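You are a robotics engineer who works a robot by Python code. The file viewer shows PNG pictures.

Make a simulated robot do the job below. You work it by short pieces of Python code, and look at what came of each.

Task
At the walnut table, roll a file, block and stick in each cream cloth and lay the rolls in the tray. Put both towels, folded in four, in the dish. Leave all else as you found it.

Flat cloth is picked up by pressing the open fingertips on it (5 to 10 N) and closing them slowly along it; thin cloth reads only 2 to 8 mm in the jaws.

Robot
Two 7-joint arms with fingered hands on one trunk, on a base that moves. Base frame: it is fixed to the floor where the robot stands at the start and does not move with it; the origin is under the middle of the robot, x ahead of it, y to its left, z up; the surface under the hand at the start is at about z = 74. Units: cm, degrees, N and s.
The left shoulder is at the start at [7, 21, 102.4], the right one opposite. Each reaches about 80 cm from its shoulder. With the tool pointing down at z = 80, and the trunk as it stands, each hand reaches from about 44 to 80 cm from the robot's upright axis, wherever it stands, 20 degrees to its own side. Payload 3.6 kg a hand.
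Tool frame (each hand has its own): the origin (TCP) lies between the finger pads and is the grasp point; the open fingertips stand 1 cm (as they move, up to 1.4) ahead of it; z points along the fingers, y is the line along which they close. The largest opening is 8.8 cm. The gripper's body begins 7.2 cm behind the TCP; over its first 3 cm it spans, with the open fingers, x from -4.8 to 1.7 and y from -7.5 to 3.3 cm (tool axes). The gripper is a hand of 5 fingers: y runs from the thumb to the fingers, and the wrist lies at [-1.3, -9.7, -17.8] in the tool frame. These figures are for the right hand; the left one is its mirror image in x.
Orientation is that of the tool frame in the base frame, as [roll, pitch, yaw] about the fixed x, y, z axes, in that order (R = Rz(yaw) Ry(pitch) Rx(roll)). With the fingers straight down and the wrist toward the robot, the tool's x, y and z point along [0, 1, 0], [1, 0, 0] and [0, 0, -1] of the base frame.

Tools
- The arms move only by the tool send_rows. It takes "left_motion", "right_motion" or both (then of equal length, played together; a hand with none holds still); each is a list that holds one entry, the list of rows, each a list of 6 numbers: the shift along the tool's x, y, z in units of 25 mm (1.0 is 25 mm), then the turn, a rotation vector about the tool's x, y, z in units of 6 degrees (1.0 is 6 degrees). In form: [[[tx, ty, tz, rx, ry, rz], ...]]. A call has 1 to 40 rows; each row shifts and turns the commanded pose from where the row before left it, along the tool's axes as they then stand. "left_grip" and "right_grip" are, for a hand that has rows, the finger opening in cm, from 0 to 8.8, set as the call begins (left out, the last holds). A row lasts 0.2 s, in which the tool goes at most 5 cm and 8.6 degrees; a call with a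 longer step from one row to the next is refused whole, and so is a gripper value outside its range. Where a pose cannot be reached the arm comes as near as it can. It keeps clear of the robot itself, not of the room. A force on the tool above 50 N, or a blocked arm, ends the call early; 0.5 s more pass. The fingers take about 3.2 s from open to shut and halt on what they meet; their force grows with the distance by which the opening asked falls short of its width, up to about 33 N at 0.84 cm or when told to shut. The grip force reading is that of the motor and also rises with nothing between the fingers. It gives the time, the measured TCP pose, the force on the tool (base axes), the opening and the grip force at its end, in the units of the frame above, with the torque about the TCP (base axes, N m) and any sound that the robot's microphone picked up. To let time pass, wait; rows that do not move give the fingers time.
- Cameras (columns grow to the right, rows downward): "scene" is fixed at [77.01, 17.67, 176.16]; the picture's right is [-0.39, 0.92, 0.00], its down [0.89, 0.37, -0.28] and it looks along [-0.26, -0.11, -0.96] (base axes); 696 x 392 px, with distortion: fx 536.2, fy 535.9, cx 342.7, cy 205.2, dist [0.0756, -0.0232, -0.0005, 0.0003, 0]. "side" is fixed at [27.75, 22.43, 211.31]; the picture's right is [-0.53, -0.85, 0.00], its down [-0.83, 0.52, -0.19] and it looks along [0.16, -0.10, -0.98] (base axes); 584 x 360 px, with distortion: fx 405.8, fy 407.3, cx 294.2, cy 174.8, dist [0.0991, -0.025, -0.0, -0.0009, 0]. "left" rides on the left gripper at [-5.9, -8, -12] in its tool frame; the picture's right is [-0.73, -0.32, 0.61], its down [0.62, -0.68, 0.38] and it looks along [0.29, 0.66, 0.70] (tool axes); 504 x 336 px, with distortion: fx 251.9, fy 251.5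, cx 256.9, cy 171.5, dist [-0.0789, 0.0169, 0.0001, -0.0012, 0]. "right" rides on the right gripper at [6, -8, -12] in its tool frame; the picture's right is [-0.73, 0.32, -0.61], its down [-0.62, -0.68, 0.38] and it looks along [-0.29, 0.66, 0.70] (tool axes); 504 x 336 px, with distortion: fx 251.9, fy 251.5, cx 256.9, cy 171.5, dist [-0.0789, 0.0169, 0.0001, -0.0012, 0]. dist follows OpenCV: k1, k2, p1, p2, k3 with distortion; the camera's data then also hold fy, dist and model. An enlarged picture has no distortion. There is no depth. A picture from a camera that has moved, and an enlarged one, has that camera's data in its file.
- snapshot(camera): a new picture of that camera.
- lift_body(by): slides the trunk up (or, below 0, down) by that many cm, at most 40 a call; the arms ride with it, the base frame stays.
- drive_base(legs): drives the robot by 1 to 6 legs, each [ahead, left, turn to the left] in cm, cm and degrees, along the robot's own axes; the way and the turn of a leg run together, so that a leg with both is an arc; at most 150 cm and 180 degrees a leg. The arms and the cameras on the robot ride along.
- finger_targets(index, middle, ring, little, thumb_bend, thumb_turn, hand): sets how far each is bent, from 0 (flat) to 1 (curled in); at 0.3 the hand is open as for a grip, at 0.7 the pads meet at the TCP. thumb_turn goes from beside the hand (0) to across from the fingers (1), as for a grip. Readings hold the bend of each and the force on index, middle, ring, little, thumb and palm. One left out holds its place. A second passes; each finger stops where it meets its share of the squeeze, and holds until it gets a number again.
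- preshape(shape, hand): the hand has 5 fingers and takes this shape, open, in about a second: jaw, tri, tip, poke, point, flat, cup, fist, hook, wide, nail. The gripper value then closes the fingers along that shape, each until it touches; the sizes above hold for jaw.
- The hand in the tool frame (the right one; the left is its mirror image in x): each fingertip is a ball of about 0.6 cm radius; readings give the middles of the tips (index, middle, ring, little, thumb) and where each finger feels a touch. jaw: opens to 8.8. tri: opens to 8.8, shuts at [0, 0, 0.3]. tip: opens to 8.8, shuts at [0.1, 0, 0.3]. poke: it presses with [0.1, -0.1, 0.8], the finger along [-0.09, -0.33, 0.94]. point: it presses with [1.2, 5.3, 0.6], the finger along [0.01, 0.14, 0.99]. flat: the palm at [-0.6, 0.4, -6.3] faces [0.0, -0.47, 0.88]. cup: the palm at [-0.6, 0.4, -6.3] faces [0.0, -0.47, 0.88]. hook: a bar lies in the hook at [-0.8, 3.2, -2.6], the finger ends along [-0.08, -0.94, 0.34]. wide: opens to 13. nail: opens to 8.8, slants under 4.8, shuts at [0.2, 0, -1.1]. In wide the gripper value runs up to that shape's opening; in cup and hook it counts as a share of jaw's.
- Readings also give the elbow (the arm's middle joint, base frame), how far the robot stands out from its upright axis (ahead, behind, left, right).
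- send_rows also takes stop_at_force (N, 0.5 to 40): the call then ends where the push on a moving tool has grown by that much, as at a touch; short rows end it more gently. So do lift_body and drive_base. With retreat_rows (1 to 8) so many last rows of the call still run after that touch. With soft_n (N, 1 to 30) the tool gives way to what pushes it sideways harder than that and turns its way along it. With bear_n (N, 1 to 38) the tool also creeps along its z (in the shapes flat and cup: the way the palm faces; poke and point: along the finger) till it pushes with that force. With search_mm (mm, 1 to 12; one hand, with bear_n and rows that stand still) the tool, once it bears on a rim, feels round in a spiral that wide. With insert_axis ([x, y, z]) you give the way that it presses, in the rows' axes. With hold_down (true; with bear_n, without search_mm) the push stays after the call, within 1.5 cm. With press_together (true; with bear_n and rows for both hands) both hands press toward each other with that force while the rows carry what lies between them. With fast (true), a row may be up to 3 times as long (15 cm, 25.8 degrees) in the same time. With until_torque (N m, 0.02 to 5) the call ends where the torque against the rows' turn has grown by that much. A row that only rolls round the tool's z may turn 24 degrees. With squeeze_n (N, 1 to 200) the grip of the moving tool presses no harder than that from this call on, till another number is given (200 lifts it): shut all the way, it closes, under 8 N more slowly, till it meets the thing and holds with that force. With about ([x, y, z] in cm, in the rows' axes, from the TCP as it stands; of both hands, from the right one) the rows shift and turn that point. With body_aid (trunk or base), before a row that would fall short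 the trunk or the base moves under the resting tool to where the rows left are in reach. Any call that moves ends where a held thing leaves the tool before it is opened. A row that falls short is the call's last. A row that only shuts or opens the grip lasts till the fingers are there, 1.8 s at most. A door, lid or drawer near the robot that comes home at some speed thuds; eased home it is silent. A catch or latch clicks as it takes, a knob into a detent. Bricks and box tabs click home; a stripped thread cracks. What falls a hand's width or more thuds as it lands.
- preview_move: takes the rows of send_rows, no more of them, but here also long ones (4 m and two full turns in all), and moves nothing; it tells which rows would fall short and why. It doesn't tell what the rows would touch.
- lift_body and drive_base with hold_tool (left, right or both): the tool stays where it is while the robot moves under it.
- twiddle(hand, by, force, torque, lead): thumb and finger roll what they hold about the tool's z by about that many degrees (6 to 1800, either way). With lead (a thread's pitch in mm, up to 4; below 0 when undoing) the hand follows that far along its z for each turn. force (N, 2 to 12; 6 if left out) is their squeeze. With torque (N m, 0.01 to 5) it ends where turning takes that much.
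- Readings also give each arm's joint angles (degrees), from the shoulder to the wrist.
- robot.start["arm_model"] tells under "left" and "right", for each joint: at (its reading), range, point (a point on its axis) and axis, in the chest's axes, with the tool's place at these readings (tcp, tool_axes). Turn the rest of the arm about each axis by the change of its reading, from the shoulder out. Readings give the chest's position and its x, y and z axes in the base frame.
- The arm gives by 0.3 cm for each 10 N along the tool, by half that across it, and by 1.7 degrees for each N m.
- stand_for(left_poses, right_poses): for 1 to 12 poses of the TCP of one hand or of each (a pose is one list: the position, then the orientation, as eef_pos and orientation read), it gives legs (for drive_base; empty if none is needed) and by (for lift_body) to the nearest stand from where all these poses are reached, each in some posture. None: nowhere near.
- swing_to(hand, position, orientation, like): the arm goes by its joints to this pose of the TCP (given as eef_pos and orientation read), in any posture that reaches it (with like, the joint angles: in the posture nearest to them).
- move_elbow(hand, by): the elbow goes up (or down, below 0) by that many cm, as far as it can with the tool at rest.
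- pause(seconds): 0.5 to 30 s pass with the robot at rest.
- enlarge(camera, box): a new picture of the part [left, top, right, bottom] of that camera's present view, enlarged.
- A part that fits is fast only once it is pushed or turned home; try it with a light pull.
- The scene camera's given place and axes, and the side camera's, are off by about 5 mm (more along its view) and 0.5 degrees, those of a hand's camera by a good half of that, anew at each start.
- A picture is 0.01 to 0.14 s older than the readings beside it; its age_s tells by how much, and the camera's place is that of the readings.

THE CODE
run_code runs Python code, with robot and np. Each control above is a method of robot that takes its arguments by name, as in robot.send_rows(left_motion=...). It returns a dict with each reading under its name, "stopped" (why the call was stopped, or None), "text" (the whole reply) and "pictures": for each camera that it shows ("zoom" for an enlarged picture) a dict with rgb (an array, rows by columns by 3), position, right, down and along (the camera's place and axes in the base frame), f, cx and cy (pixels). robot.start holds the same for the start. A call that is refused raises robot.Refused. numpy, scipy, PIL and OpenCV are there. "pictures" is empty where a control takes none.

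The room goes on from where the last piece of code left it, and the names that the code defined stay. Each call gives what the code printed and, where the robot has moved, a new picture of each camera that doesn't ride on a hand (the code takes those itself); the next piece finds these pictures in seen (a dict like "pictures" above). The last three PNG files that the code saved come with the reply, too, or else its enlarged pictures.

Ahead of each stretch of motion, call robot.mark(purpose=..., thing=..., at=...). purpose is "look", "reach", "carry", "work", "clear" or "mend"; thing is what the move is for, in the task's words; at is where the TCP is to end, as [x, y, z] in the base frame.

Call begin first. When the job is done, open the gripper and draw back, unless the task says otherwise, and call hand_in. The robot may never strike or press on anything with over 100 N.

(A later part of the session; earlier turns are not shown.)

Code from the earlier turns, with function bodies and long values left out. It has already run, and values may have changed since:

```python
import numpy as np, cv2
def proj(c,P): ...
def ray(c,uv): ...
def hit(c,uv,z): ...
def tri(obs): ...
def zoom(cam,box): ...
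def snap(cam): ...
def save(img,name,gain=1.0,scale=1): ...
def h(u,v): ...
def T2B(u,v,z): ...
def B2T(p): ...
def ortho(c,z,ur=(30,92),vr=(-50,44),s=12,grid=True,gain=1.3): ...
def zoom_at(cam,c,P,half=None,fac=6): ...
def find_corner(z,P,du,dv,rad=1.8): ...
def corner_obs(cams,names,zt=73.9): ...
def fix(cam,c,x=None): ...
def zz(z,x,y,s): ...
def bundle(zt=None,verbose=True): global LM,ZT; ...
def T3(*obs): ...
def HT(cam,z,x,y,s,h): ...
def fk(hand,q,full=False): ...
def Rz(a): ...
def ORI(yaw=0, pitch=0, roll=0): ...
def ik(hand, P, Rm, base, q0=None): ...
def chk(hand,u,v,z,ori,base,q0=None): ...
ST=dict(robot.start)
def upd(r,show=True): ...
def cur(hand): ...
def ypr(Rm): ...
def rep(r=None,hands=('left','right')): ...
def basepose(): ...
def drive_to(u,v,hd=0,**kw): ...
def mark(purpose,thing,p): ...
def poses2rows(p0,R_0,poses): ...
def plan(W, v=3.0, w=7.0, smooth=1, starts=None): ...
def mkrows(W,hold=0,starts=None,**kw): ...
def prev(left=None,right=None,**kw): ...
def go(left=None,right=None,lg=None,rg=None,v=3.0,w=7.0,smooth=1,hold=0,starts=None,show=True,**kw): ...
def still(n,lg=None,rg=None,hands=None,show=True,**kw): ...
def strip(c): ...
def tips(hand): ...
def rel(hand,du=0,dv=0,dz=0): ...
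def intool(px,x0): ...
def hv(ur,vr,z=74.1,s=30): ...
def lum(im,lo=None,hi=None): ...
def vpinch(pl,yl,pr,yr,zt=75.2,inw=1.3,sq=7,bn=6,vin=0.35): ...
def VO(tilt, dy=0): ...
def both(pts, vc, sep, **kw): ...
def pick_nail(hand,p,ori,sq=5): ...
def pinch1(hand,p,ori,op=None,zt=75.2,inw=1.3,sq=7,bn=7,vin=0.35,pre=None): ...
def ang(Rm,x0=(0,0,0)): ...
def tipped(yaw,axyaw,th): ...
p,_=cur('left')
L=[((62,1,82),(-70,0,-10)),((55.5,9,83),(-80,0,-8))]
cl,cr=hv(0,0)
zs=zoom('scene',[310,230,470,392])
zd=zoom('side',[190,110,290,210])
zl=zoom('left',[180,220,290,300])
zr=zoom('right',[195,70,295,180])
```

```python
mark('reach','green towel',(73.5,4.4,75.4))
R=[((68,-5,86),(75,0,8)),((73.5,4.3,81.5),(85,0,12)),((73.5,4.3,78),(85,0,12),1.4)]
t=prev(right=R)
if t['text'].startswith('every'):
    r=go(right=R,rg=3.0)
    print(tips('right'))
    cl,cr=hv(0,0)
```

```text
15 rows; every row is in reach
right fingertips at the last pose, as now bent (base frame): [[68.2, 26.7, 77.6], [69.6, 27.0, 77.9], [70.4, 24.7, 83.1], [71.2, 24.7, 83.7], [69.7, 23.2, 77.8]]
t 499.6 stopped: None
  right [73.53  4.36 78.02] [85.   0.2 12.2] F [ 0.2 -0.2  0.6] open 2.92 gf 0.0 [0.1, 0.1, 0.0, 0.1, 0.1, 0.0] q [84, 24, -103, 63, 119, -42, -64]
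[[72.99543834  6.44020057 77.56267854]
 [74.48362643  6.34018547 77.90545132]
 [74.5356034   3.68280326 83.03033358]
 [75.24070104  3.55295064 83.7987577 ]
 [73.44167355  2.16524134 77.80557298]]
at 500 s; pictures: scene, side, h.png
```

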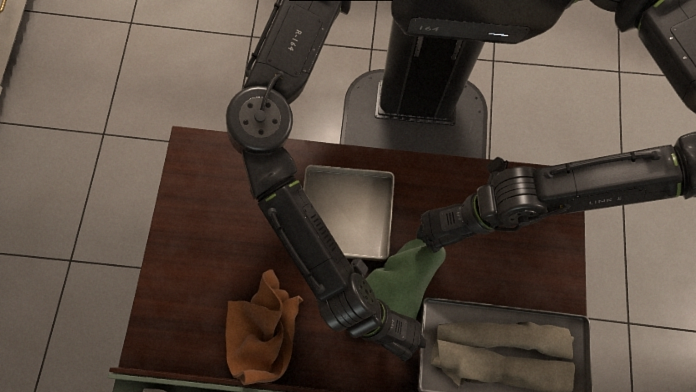

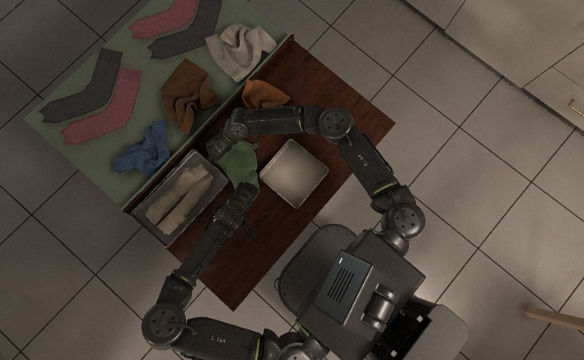

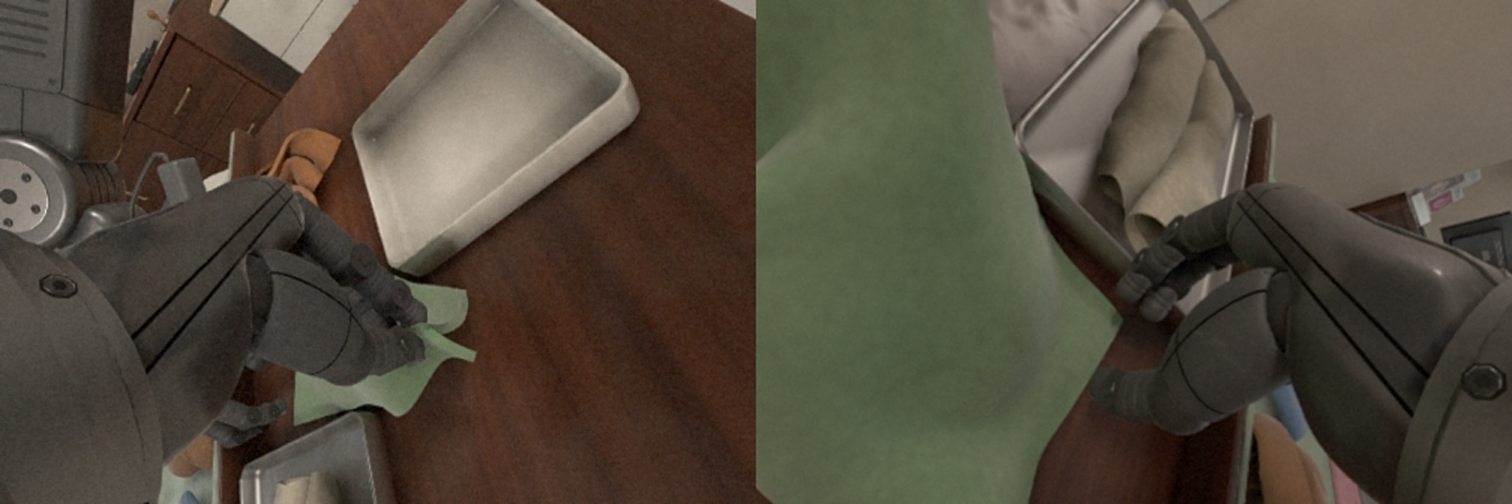

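```python
for x,y in [(1123,320),(1087,385),(1040,460)]: print(HT('right',cr,x-756,y,1.5,74.6))
r=pinch1('right',(73.45,4.2),(85,0,12),zt=75.5,bn=7,inw=-1.0,sq=9)
p,_=cur('right')
mark('work','green towel',(60,8,100))
r=go(right=[((p[0]-0.3,p[1],79),(85,0,12))],v=1.0,smooth=0)
print(ST['right_fingertips'])
cl,cr=hv(0,0)
```

```text
[75.8   6.81 74.6 ]
[75.11  2.78 74.6 ]
[74.26 -0.84 74.6 ]
t 501.6 stopped: None
  right [73.49  4.2  75.36] [85.  -0.4 12. ] F [-1.2 -1.7  5.1] open 3.03 gf 0.0 [0.0, 0.1, 0.0, 0.1, 0.0, 0.1] q [81, 23, -103, 60, 121, -41, -68]
t 503.7 stopped: None
  left [55.51  9.1  82.95] [-79.9  -0.2  -7.9] F [ 1.2 -1.  -0.4] open 0.0 gf 8.9 [0.1, 0.0, 0.0, 0.0, 0.1, 0.0] q [101, 30, -116, 113, 80, -31, 5]
  right [73.42  3.33 75.37] [85.  -0.4 12.1] F [0.7 0.8 6.4] open 0.0 gf 8.9 [0.0, 0.0, 0.1, 0.1, 0.1, 0.1] q [81, 24, -103, 61, 121, -41, -69]
[[0.59, 0.51, 0.3], [-0.71, 0.42, 0.56], [-2.09, -0.58, -5.03], [-2.98, -0.74, -5.51], [-0.11, -1.04, 0.34]]
t 505.1 stopped: None
  right [73.16  3.18 78.75] [85.   0.2 12.1] F [0.9 0.  0.1] open 0.0 gf 9.0 [0.0, 0.0, 0.0, 0.1, 0.0, 0.0] q [85, 26, -103, 66, 119, -43, -64]
[[0.59, 0.51, 0.3], [-0.54, 0.41, 0.5], [-2.05, -0.41, -5.43], [-3.09, -0.47, -5.88], [0.04, -1.0, 0.33]]
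at 505 s; pictures: scene, side, h.png
```

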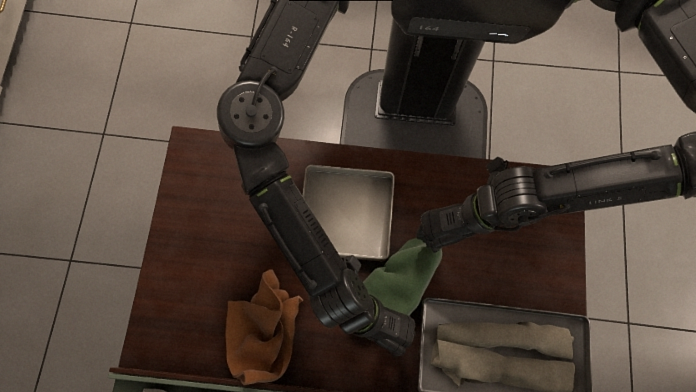

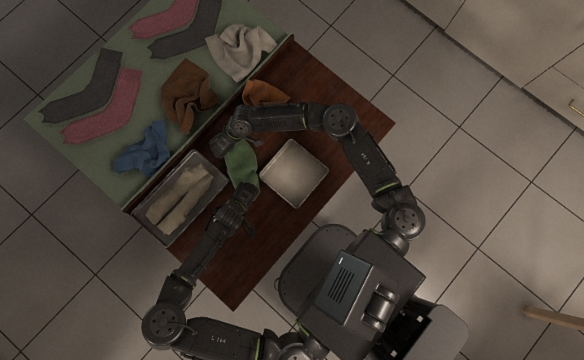

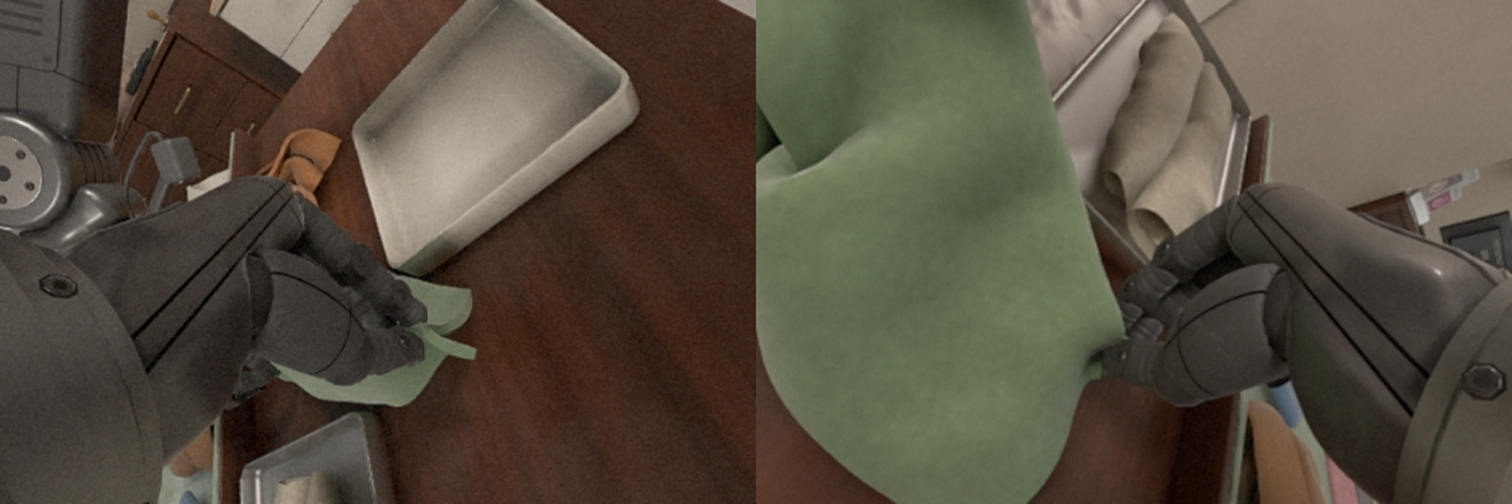

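```python
def TO(yaw,tilt): return tipped(yaw,0,-tilt)
def pair(c,th,sep,z,yl,yr,tilt,sp=None,dz=0):
    d=np.array([np.cos(np.radians(th)),np.sin(np.radians(th))])*sep/2
    a=((c[0]-d[0],c[1]-d[1],z+dz),TO(yl,tilt));b=((c[0]+d[0],c[1]+d[1],z-dz),TO(yr,tilt))
    if sp: a+=(sp,);b+=(sp,)
    return a,b
def PW(lst): return dict(left=[x[0] for x in lst],right=[x[1] for x in lst])
def chkW(W,base):
    for h_ in W:
        q=ST[h_+'_joint angles']
        for w in W[h_]: q=chk(h_,*np.round(w[0],1),tuple(float(x) for x in w[1]),base,q)
W1=PW([pair((62,8),-28,19,94,-85,75,15),pair((58,9.5),-55,19.3,100,-100,55,22),pair((52,10.5),-90,19.8,103,-112,30,30)])
chkW(W1,(10.35,10,0,115))
W2=PW([pair((34,20),-90,20,101,-112,30,30),pair((34,20),-90,20,94,-112,30,30),pair((48,20),-90,20,84,-112,30,22),pair((61,20),-90,20,76,-115,25,8)])
chkW(W2,(0,20,0,115))
```

```text
left (np.float64(53.6), np.float64(12.5), np.float64(94.0)) (-85.2, -1.3, -14.9) err 0.0 0.0 [ 106.   40. -116.  123.   76.  -31.    0.] elbow [ 42.  49. 121.]
left (np.float64(52.5), np.float64(17.4), np.float64(100.0)) (-99.3, 3.7, -21.7) err 0.0 0.0 [ 111.   52. -109.  127.   98.  -42.  -34.] elbow [ 37.  53. 122.]
left (np.float64(52.0), np.float64(20.4), np.float64(103.0)) (-109.3, 10.8, -28.2) err 0.0 0.0 [ 115.   57. -106.  130.  103.  -49.  -51.] elbow [ 35.  55. 122.]
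right (np.float64(70.4), np.float64(3.5), np.float64(94.0)) (75.5, -3.8, 14.5) err 0.0 0.0 [  98.   34. -109.   86.  109.  -33.  -37.] elbow [ 44. -26. 118.]
right (np.float64(63.5), np.float64(1.6), np.float64(100.0)) (57.0, -12.4, 18.3) err 0.0 0.0 [ 93.  50. -94. 118.  57. -44.  21.] elbow [ 39. -33. 116.]
right (np.float64(52.0), np.float64(0.6), np.float64(103.0)) (33.7, -25.7, 16.1) err 2.9 8.6 [103.  51. -98. 142.  41. -70.  67.] elbow [ 38. -33. 119.]
left (np.float64(34.0), np.float64(30.0), np.float64(101.0)) (-109.3, 10.8, -28.2) err 0.9 3.4 [ 117.   60. -109.  142.   99.  -48.  -42.] elbow [ 23.  66. 122.]
left (np.float64(34.0), np.float64(30.0), np.float64(94.0)) (-109.3, 10.8, -28.2) err 1.0 3.6 [ 109.   59. -118.  142.   81.  -40.  -37.] elbow [ 24.  66. 120.]
left (np.float64(48.0), np.float64(30.0), np.float64(84.0)) (-110.5, 8.1, -20.5) err 0.0 0.0 [  88.   45. -112.  105.  101.  -37.  -69.] elbow [ 30.  61. 113.]
left (np.float64(61.0), np.float64(30.0), np.float64(76.0)) (-114.8, 3.4, -7.3) err 0.2 0.9 [  72.    3. -110.   13.  143.  -74. -120.] elbow [ 36.  40. 105.]
right (np.float64(34.0), np.float64(10.0), np.float64(101.0)) (33.7, -25.7, 16.1) err 6.3 22.8 [ 121.   39. -110.  142.   61.  -71.   76.] elbow [ 29. -18. 127.]
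right (np.float64(34.0), np.float64(10.0), np.float64(94.0)) (33.7, -25.7, 16.1) err 6.9 17.9 [ 131.  -21. -145.  142.   41.  -79.  149.] elbow [ 29.  11. 132.]
right (np.float64(48.0), np.float64(10.0), np.float64(84.0)) (31.9, -18.9, 11.4) err 0.0 0.0 [  98.   38. -138.  125.   -4.  -57.  104.] elbow [ 32. -18. 116.]
right (np.float64(61.0), np.float64(10.0), np.float64(76.0)) (25.2, -7.2, 3.4) err 0.0 0.0 [  90.   21. -137.   80.   22.  -23.   98.] elbow [ 36. -10. 113.]
at 505 s; pictures: none, as the robot has not moved
```

```python
W1=PW([pair((62,8),-28,19,92,-85,80,12),pair((58,9.5),-55,19.3,99,-95,70,16),pair((52,10.5),-90,19.8,102,-105,60,20)])
chkW(W1,(10.35,10,0,110))
W2=PW([pair((34,20),-90,20,101,-105,68,12),pair((34,20),-90,20,94,-105,68,12),pair((48,20),-90,20,84,-105,50,15),pair((61,20),-90,20,76,-105,30,10)])
chkW(W2,(-1,20,0,110))
```

```text
left (np.float64(53.6), np.float64(12.5), np.float64(92.0)) (-85.1, -1.0, -12.0) err 0.0 0.0 [ 108.   41. -112.  122.   89.  -35.   -7.] elbow [ 41.  49. 117.]
left (np.float64(52.5), np.float64(17.4), np.float64(99.0)) (-94.8, 1.4, -15.9) err 0.0 0.0 [ 113.   52. -103.  124.  108.  -48.  -32.] elbow [ 37.  53. 118.]
left (np.float64(52.0), np.float64(20.4), np.float64(102.0)) (-104.1, 5.1, -19.4) err 0.0 0.0 [114.  56. -98. 123. 116. -57. -48.] elbow [ 35.  55. 118.]
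right (np.float64(70.4), np.float64(3.5), np.float64(92.0)) (80.2, -2.1, 11.8) err 0.0 0.0 [  98.   33. -105.   81.  117.  -44.  -46.] elbow [ 44. -25. 113.]
right (np.float64(63.5), np.float64(1.6), np.float64(99.0)) (70.7, -5.4, 15.1) err 0.0 0.0 [ 112.   46. -108.  108.   98.  -40.  -14.] elbow [ 39. -31. 118.]
right (np.float64(52.0), np.float64(0.6), np.float64(102.0)) (61.5, -9.8, 17.5) err 0.0 0.0 [ 117.   60. -102.  139.   74.  -49.   25.] elbow [ 33. -36. 118.]
left (np.float64(34.0), np.float64(30.0), np.float64(101.0)) (-104.7, 3.1, -11.6) err 0.0 0.0 [112.  59. -95. 132. 119. -59. -39.] elbow [ 23.  66. 117.]
left (np.float64(34.0), np.float64(30.0), np.float64(94.0)) (-104.7, 3.1, -11.6) err 0.0 0.0 [ 104.   60. -101.  135.  107.  -52.  -39.] elbow [ 23.  66. 114.]
left (np.float64(48.0), np.float64(30.0), np.float64(84.0)) (-104.5, 3.8, -14.5) err 0.0 0.0 [  88.   46. -102.  102.  108.  -47.  -64.] elbow [ 29.  61. 109.]
left (np.float64(61.0), np.float64(30.0), np.float64(76.0)) (-104.8, 2.6, -9.7) err 0.0 0.0 [ 75.  18. -92.  41. 122. -65. -97.] elbow [ 35.  48. 102.]
right (np.float64(34.0), np.float64(10.0), np.float64(101.0)) (68.4, -4.5, 11.1) err 0.6 2.4 [114.  64. -95. 142.  93. -54.  11.] elbow [ 21. -27. 116.]
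right (np.float64(34.0), np.float64(10.0), np.float64(94.0)) (68.4, -4.5, 11.1) err 1.2 4.7 [ 111.   63. -109.  142.   80.  -44.   12.] elbow [ 22. -27. 115.]
right (np.float64(48.0), np.float64(10.0), np.float64(84.0)) (51.0, -9.6, 11.6) err 0.0 0.0 [  84.   53. -103.  122.   39.  -40.   38.] elbow [ 26. -24. 107.]
right (np.float64(61.0), np.float64(10.0), np.float64(76.0)) (30.4, -8.6, 5.0) err 0.0 0.0 [ 74.  34. -99.  84.  41. -34.  45.] elbow [ 32. -16. 102.]
at 505 s; pictures: none, as the robot has not moved
```

```python
mark('work','green towel',(52,10.5,102))
W1=PW([pair((63,7),-22,18.8,86,-82,84,11,dz=1),pair((61.5,8.3),-32,19,94,-87,78,13),pair((58,9.8),-58,19.3,100,-98,68,17),pair((52,11),-90,19.6,102.5,-110,58,20)])
t=prev(**W1,v=2.5)
if t['text'].startswith('every'):
    r=go(**W1,v=2.5)
    cl,cr=hv(0,0)
    zs=zoom('scene',[330,130,550,330]);save(lum(zs['rgb']),'z1.png',1,1.5)
```

```text
17 rows; every row is in reach
left fingertips at the last pose, as now bent (base frame): [[43.2, 34.9, 102.1], [44.7, 34.3, 102.3], [44.1, 34.3, 108.4], [44.9, 34.3, 109.1], [44.0, 35.8, 102.3]]
right fingertips at the last pose, as now bent (base frame): [[49.2, 16.7, 102.2], [50.4, 16.2, 102.4], [49.7, 14.5, 108.3], [50.4, 14.1, 108.9], [49.5, 15.0, 102.1]]
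t 509.0 stopped: None
  left [ 51.97  20.77 102.47] [-108.9    6.8  -19. ] F [-0.8 -3.  -0.8] open 0.0 gf 8.5 [0.0, 0.0, 0.1, 0.0, 0.0, 0.1] q [117, 54, -95, 119, 122, -63, -53]
  right [ 52.16   1.28 102.57] [ 59.6 -10.4  17.1] F [ 1.1  1.6 -0.1] open 0.0 gf 8.7 [0.1, 0.0, 0.0, 0.0, 0.0, 0.1] q [136, 56, -115, 138, 80, -44, 29]
at 510 s; pictures: scene, side, h.png, z1.png
```

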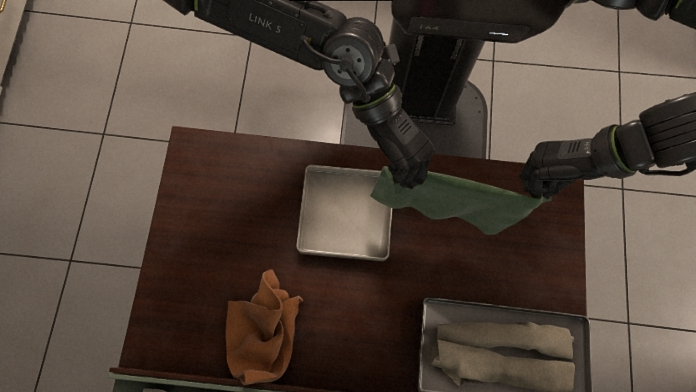

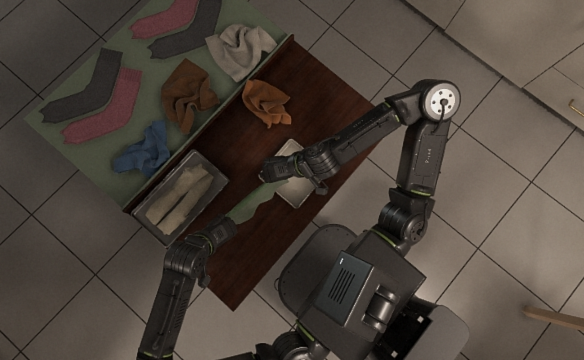

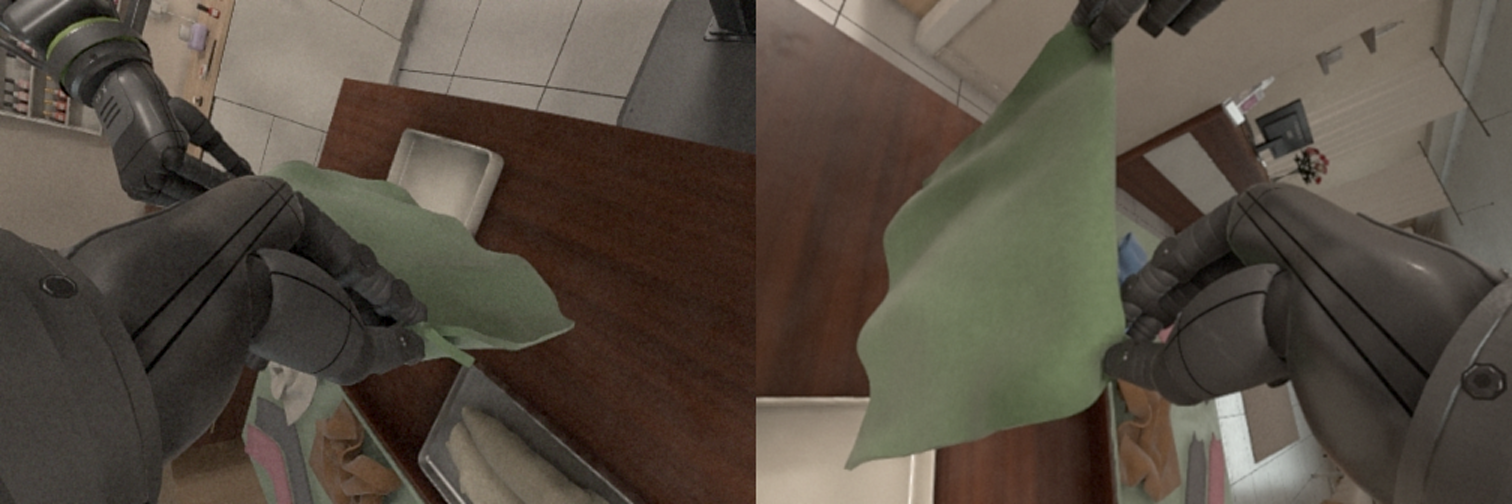

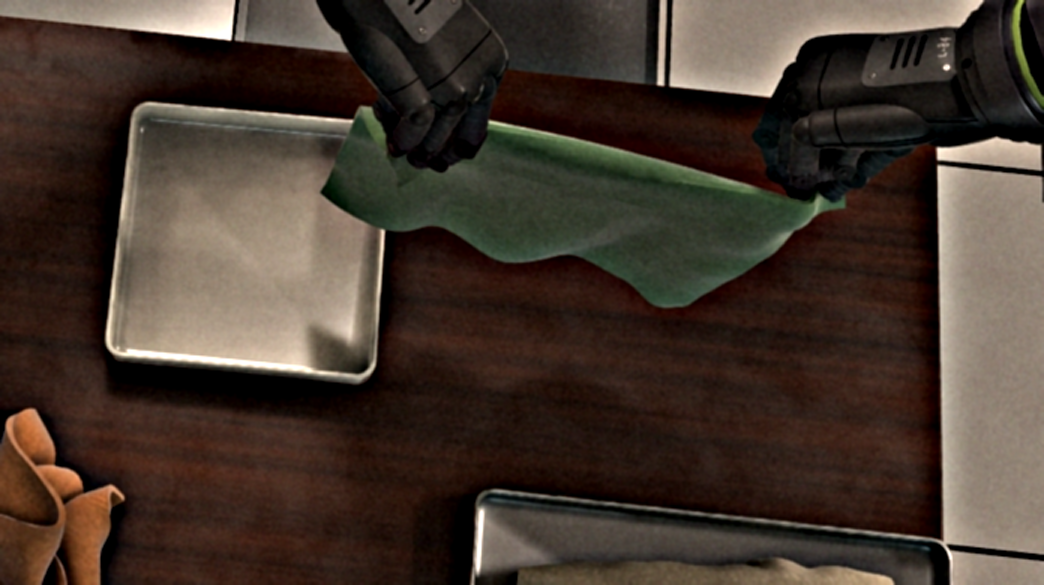

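```python
print('RB',T3(('scene',zs,321,192,1.5),('right',cr,846-756,469,1.5)))
for z_ in (78,79,80): print(HT('left',cl,574,325,1.5,z_))
print('LB?',T3(('scene',zs,846,205,1.5),('left',cl,574,325,1.5)))
print('ear',T3(('scene',zs,846,205,1.5),('left',cl,472,362,1.5)))
zd=zoom('side',[200,150,310,250]);save(lum(zd['rgb']),'z2.png',1,1.5)
```

```text
RB (array([49.69, -3.04, 84.84]), [1.9, 2.4])
[54.72 18.83 78.  ]
[54.44 19.17 79.  ]
[54.17 19.51 80.  ]
LB? (array([50.24, 24.91, 95.13]), [4.6, 5.3])
ear (array([52.26, 23.4 , 99.98]), [1.0, 1.2])
at 511 s; pictures: z2.png
```

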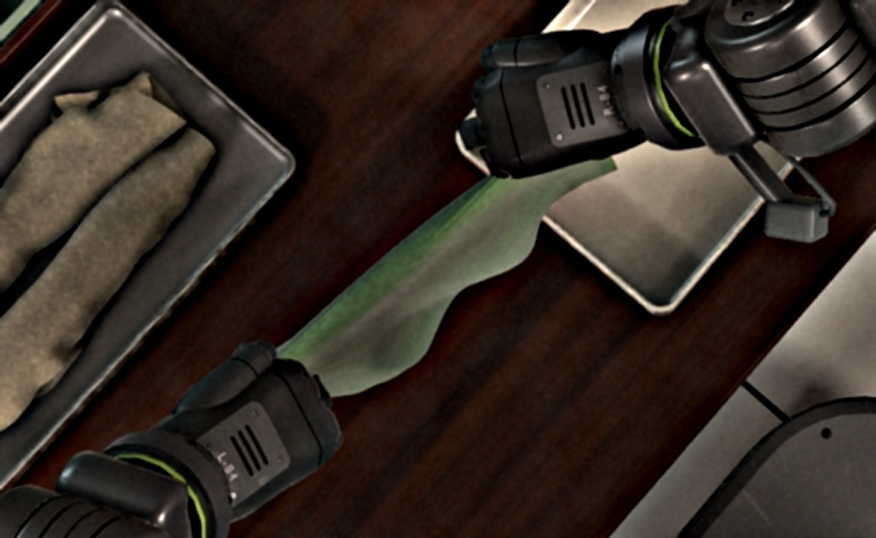

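```python
mark('work','green towel',(60.5,21,76))
drive_to(-1.0,20.0)
W2=PW([pair((36,21),-90,19.5,99,-108,68,14),pair((34.3,21),-90,19.5,94,-106,70,12),pair((34.8,21),-90,19.5,90,-106,70,12),pair((42,21),-90,19.5,86,-106,60,14),pair((51,21),-90,19.5,81,-108,42,14),pair((59.5,21),-90,19.5,76.6,-110,28,10,1.5)])
t=prev(**W2,v=2.5)
```

```text
t 513.3 stopped: None
  left [ 40.57  30.5  102.47] [-109.3    6.8  -19. ] F [-0.1 -2.  -0.4] open 0.0 gf 9.4 [0.1, 0.0, 0.1, 0.0, 0.0, 0.0] q [117, 54, -95, 119, 122, -63, -53]
  right [ 40.63  11.   102.6 ] [ 59.3 -10.4  16.9] F [ 1.1  1.9 -0.2] open 0.0 gf 8.9 [0.0, 0.0, 0.0, 0.1, 0.0, 0.0] q [136, 56, -115, 138, 81, -44, 29]
base [-1.4600e+00  1.9790e+01  1.0000e-01  1.0743e+02]
22 rows; right hand would fall short: row 5, 6 (row 5: joint 4 at its end (1 is at the shoulder); short by 1.3 cm and 0.0 degrees; another posture of the arm reaches the last pose; with body_aid the robot looks for a place from which the rows are in reach)
left fingertips at the last pose, as now bent (base frame): [[47.5, 46.5, 76.3], [49.0, 46.0, 76.3], [49.4, 46.3, 82.4], [50.4, 46.4, 83.0], [48.4, 47.5, 76.4]]
right fingertips at the last pose, as now bent (base frame): [[53.7, 28.5, 76.3], [54.6, 27.5, 76.2], [54.2, 25.6, 82.1], [54.7, 24.8, 82.6], [53.2, 26.9, 76.1]]
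at 513 s; pictures: scene, side
```

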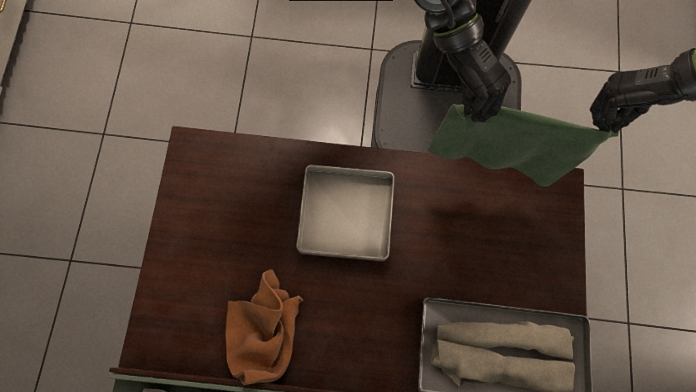

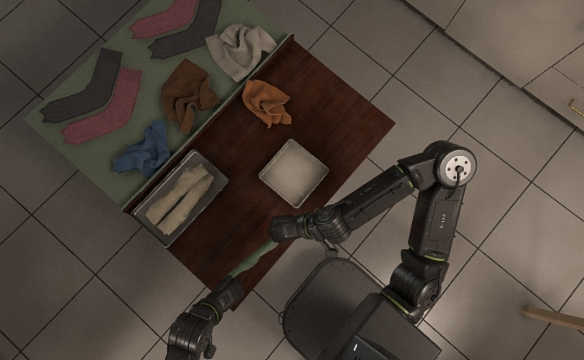

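```python
W2=PW([pair((35.5,21),-90,19.5,99.5,-108,74,8),pair((33.2,21),-90,19.5,95,-106,80,3),pair((33.8,21),-90,19.5,90,-106,80,3),pair((42,21),-90,19.5,86,-106,64,12),pair((51,21),-90,19.5,81,-108,44,14),pair((59.5,21),-90,19.5,76.6,-110,28,10,1.5)])
t=prev(**W2,v=2.5)
if t['text'].startswith('every'):
    r=go(**W2,v=2.5)
    cl,cr=hv(0,0)
    sc=snap('scene'); sd=snap('side')
    save(ortho(fix('scene',sc),74.4,ur=(33,68),vr=(0,42),s=20),'o1.png')
    save(ortho(fix('side',sd),74.4,ur=(33,68),vr=(0,42),s=20),'o2.png')
```

```text
24 rows; every row is in reach
left fingertips at the last pose, as now bent (base frame): [[47.5, 46.6, 76.3], [49.0, 46.0, 76.3], [49.5, 46.3, 82.4], [50.4, 46.4, 83.0], [48.4, 47.5, 76.4]]
right fingertips at the last pose, as now bent (base frame): [[53.7, 28.5, 76.3], [54.6, 27.5, 76.2], [54.2, 25.7, 82.1], [54.7, 24.8, 82.6], [53.2, 26.9, 76.2]]
t 520.9 stopped: None
  left [59.49 30.74 76.57] [-109.7    3.3   -9.4] F [-0.7 -0.6  0. ] open 0.0 gf 8.9 [0.0, 0.0, 0.0, 0.0, 0.0, 0.0] q [80, 24, -97, 52, 125, -65, -96]
  right [59.38 11.25 76.63] [28.6 -8.6  4.8] F [0.7 0.1 0.1] open 0.0 gf 9.2 [0.0, 0.0, 0.1, 0.1, 0.1, 0.0] q [84, 35, -109, 93, 39, -38, 59]
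at 521 s; pictures: scene, side, h.png, o1.png, o2.png
```

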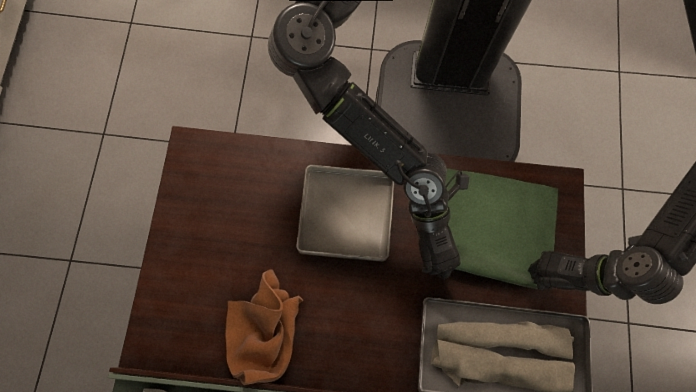

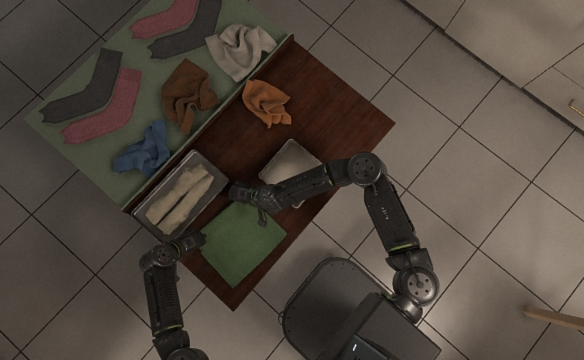

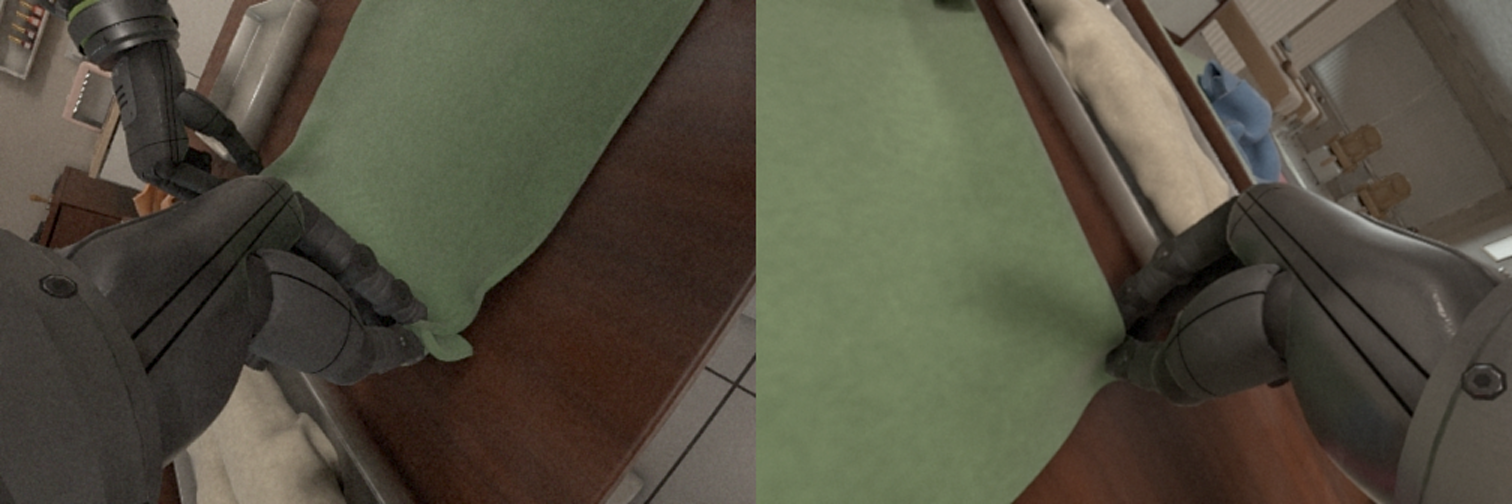

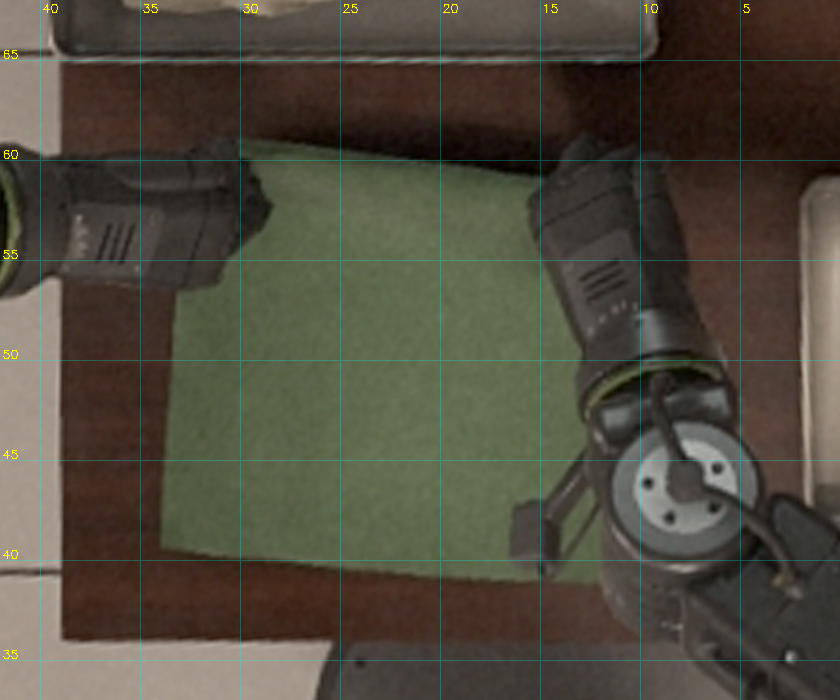

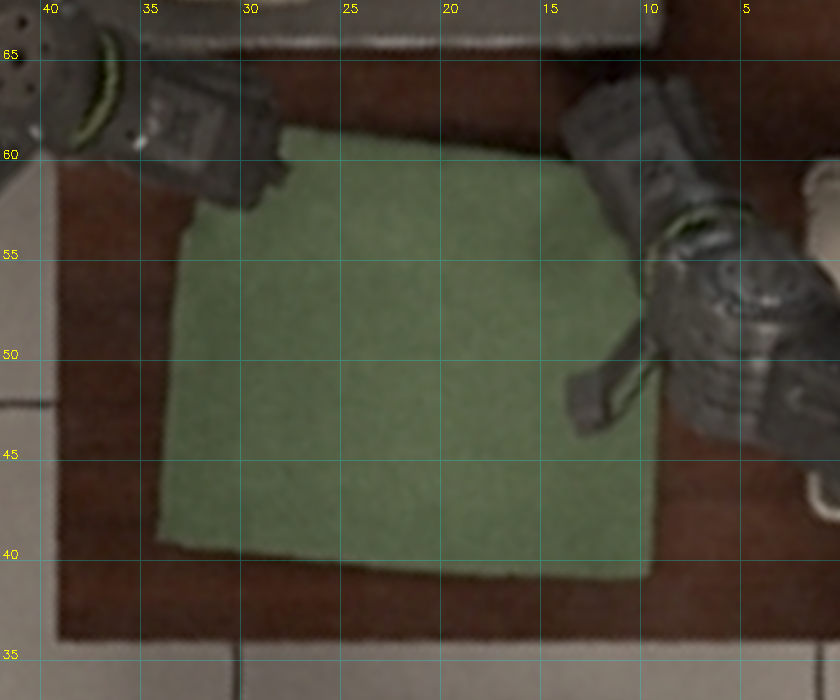

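```python
zs=zoom('scene',[420,230,580,310]);save(lum(zs['rgb']),'z1.png',1,1.8)
zr=zoom('right',[110,0,290,300]);save(lum(zr['rgb']),'z2.png',1,2.2)
zl=zoom('left',[240,170,350,270]);save(lum(zl['rgb']),'z3.png',1,1.5)
```

```text
at 521 s; pictures: z1.png, z2.png, z3.png
```

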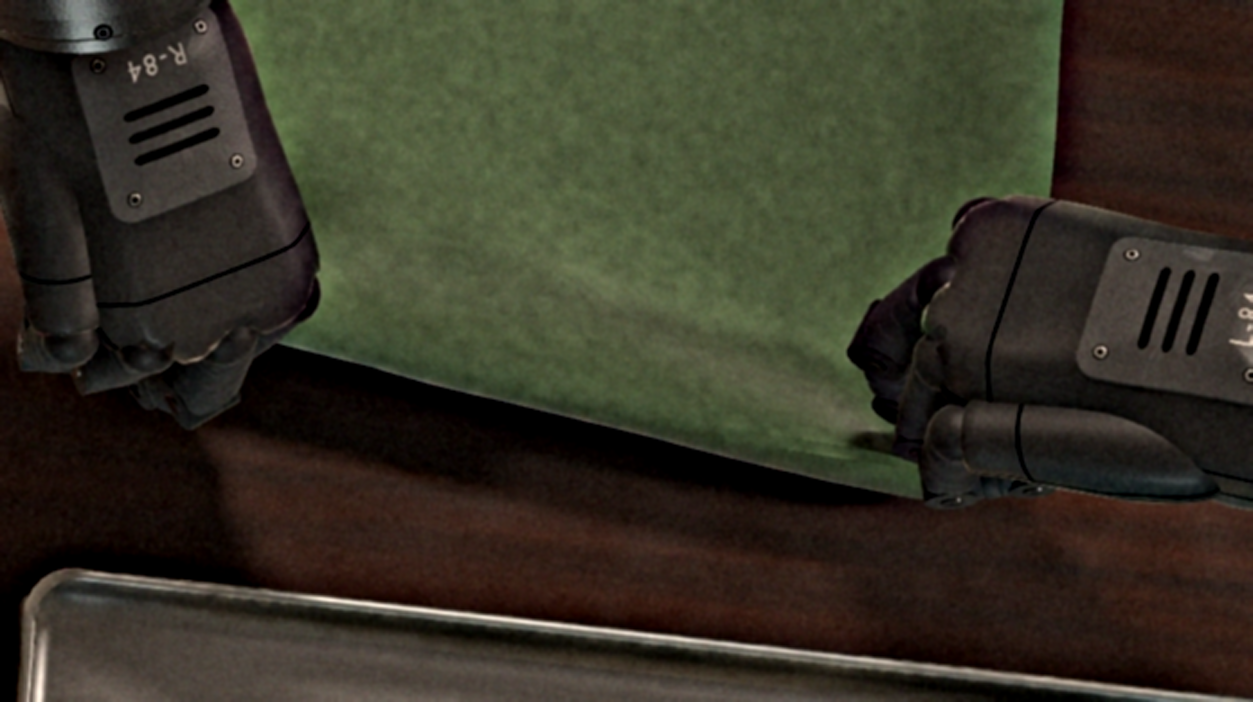

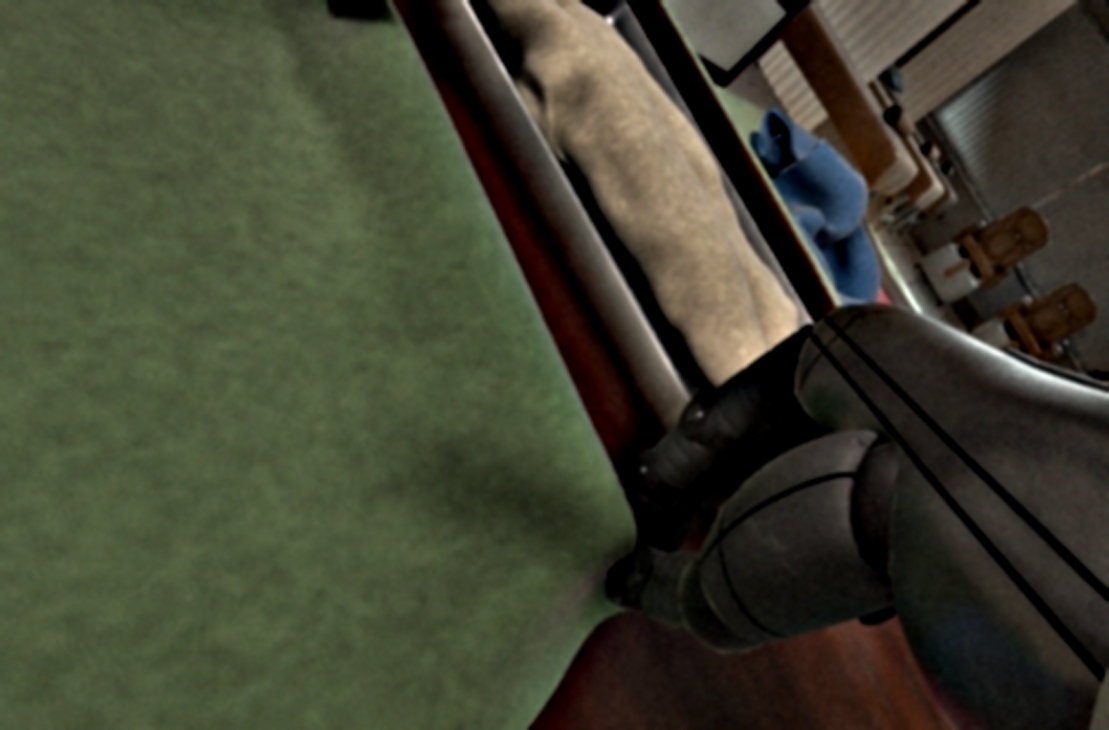

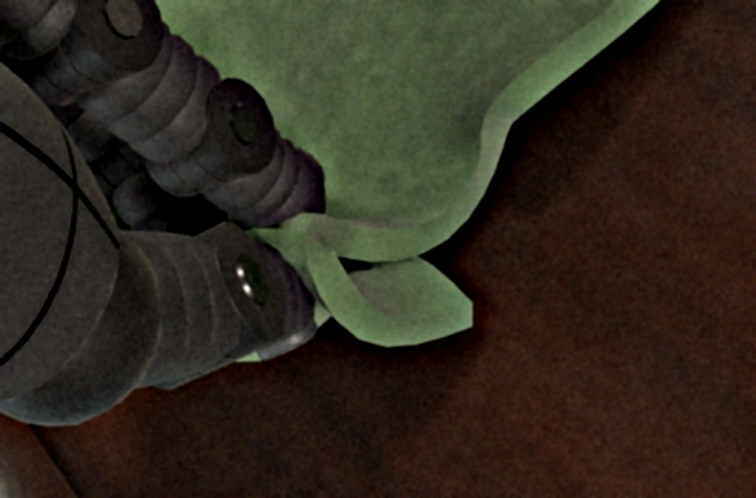

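```python
mark('work','green towel',(44,21.5,76.3))
L=[((57.8,30.8,80.0),TO(-106,15)),((53.5,31,82.2),TO(-102,22)),((48.8,31.2,80.6),TO(-100,29)),((45.8,31.3,77.4),TO(-100,32))]
R=[((57.2,11.35,80.6),TO(36,15)),((52,11.5,83.2),TO(48,22)),((46.6,11.7,81.2),TO(62,29)),((43.0,11.8,77.4),TO(70,32))]
t=prev(left=L,right=R,v=1.5)
if t['text'].startswith('every'):
    r=go(left=L,right=R,v=1.5)
    cl,cr=hv(0,0)
    sc=snap('scene'); sd=snap('side')
    save(ortho(fix('scene',sc),74.8,ur=(33,62),vr=(2,42),s=22),'o1.png')
    save(ortho(fix('side',sd),74.8,ur=(33,62),vr=(2,42),s=22),'o2.png')
```

```text
17 rows; every row is in reach
left fingertips at the last pose, as now bent (base frame): [[34.4, 43.1, 76.9], [35.8, 42.9, 77.4], [33.9, 42.7, 83.2], [34.6, 42.9, 84.1], [35.0, 44.1, 77.3]]
right fingertips at the last pose, as now bent (base frame): [[37.5, 24.1, 76.8], [38.7, 24.0, 77.3], [36.9, 22.2, 83.0], [37.6, 22.0, 83.8], [38.3, 22.7, 77.0]]
t 524.8 stopped: None
  left [45.7  31.32 77.51] [-98.7   5.1 -31.6] F [-0.3 -2.7  0.2] open 0.0 gf 9.2 [0.1, 0.0, 0.0, 0.0, 0.1, 0.1] q [90, 54, -116, 119, 65, -25, -34]
  right [43.09 11.91 77.45] [ 72.7 -10.6  30.8] F [ 2.3  3.9 -0.2] open 0.0 gf 9.3 [0.1, 0.0, 0.0, 0.0, 0.0, 0.1] q [81, 53, -116, 130, 2, -38, 43]
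at 525 s; pictures: scene, side, h.png, o1.png, o2.png
```

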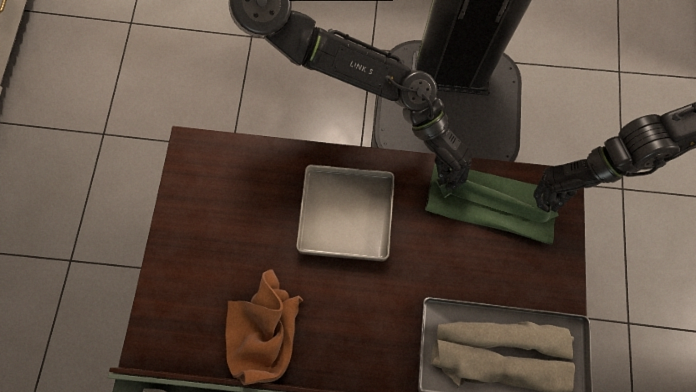

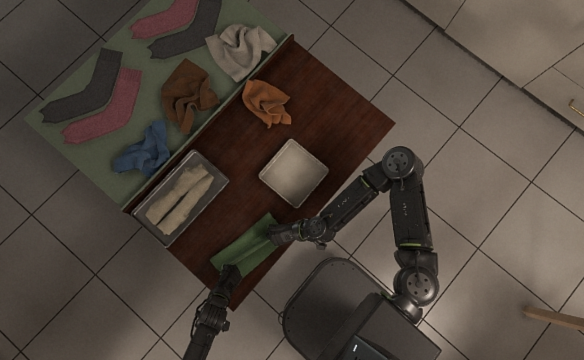

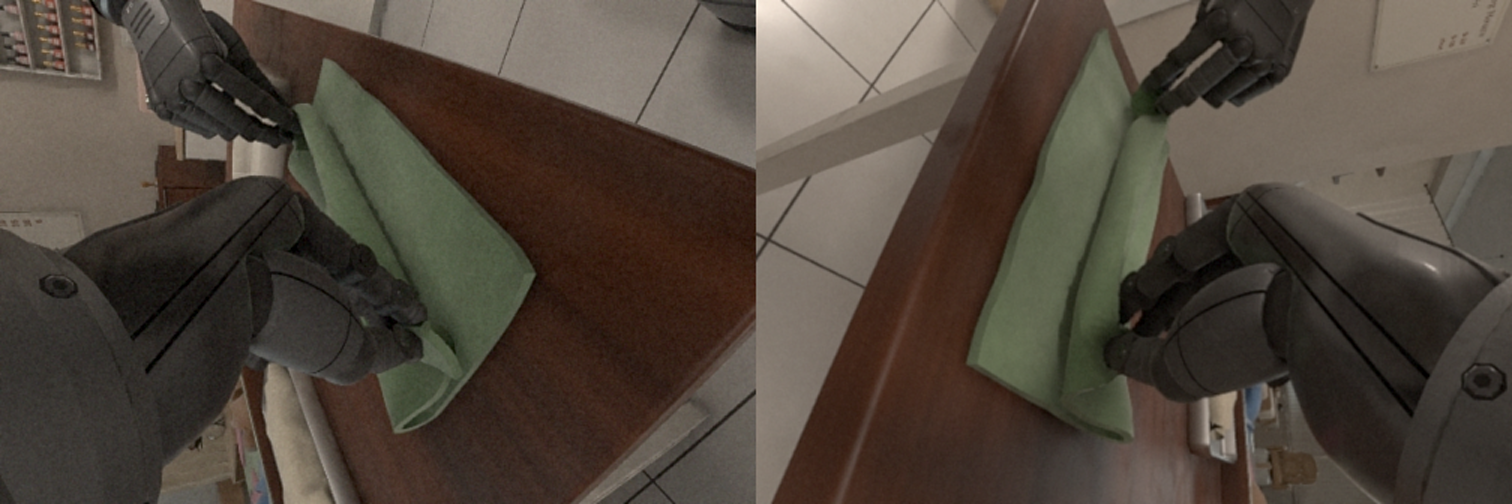

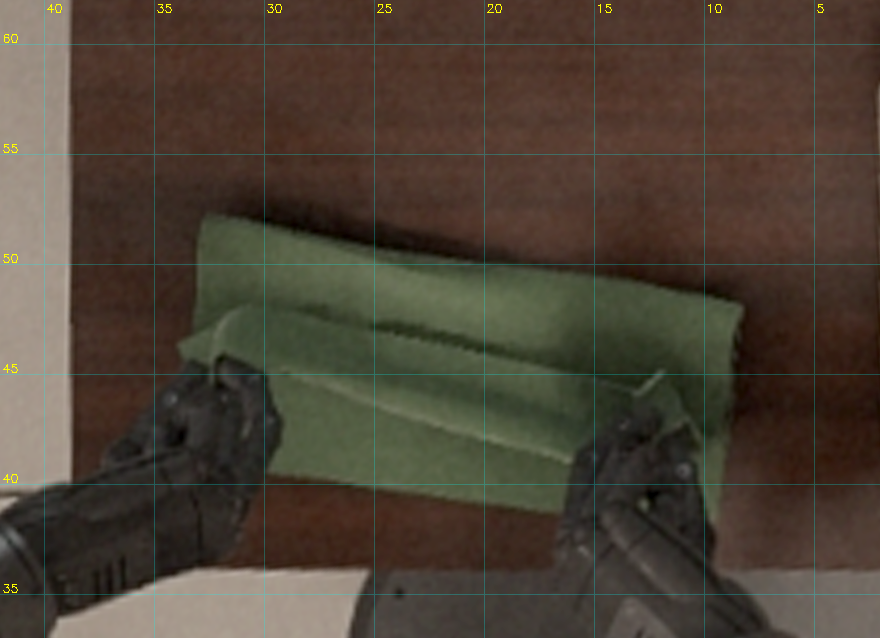

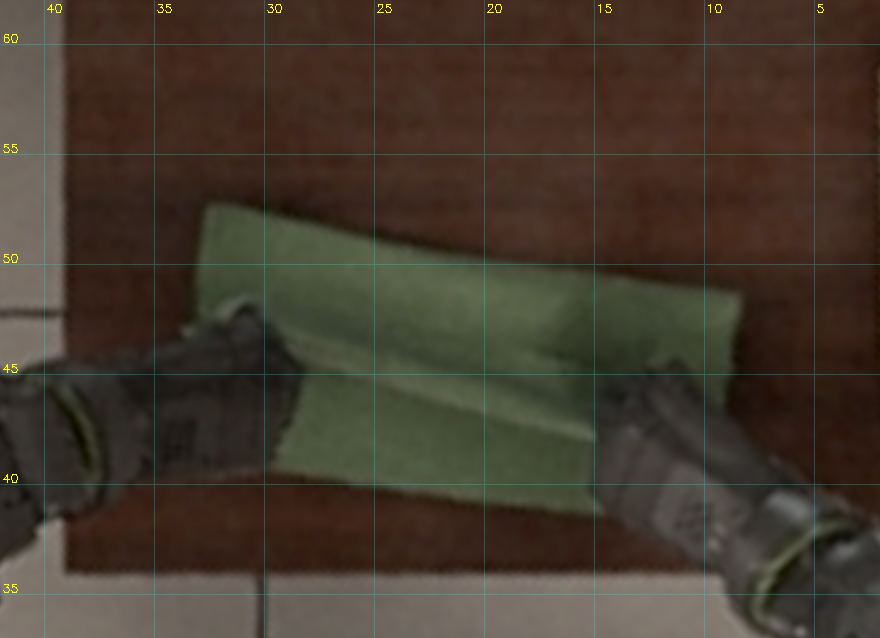

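```python
mark('clear','green towel',(40,21.5,80))
L=[((45.2,31.3,76.8),TO(-100,34),0.2)];R=[((42.9,11.9,76.8),TO(70,34),0.2)]
r=go(left=L,right=R,lg=2.6,rg=2.6,smooth=0,hold=1,show=False)
L=[((42.0,31.8,76.9),TO(-100,32),0.9),((39.5,33,79),TO(-98,24),1.5),((40,37,84),TO(-85,12))]
R=[((39.6,11.5,76.9),TO(74,28),0.9),((37.3,10.5,79),TO(78,16),1.5),((39,5,84),TO(80,6))]
t=prev(left=L,right=R)
r=go(left=L,right=R)
cl,cr=hv(0,0)
sc=snap('scene'); sd=snap('side')
save(ortho(fix('scene',sc),74.8,ur=(33,62),vr=(2,42),s=22),'o1.png')
save(ortho(fix('side',sd),74.8,ur=(33,62),vr=(2,42),s=22),'o2.png')
```

```text
11 rows; every row is in reach
left fingertips at the last pose, as now bent (base frame): [[28.0, 44.8, 83.6], [29.3, 45.3, 83.9], [28.6, 47.9, 88.9], [29.4, 48.2, 89.7], [27.2, 48.7, 83.8]]
right fingertips at the last pose, as now bent (base frame): [[35.1, 17.7, 83.6], [36.5, 17.9, 83.8], [37.7, 15.4, 88.8], [38.5, 15.4, 89.4], [36.3, 13.9, 83.6]]
t 529.2 stopped: None
  left [39.97 37.06 84.01] [-85.4  -1.  -12.1] F [ 0.2 -0.6 -1. ] open 2.74 gf 0.0 [0.0, 0.0, 0.1, 0.0, 0.0, 0.1] q [102, 70, -115, 127, 98, -38, -40]
  right [39.06  5.04 83.99] [80.5 -0.9  6. ] F [ 0.2 -0.9  0.1] open 2.55 gf 0.0 [0.1, 0.0, 0.1, 0.0, 0.0, 0.0] q [119, 60, -136, 128, 103, -28, -31]
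at 529 s; pictures: scene, side, h.png, o1.png, o2.png
```

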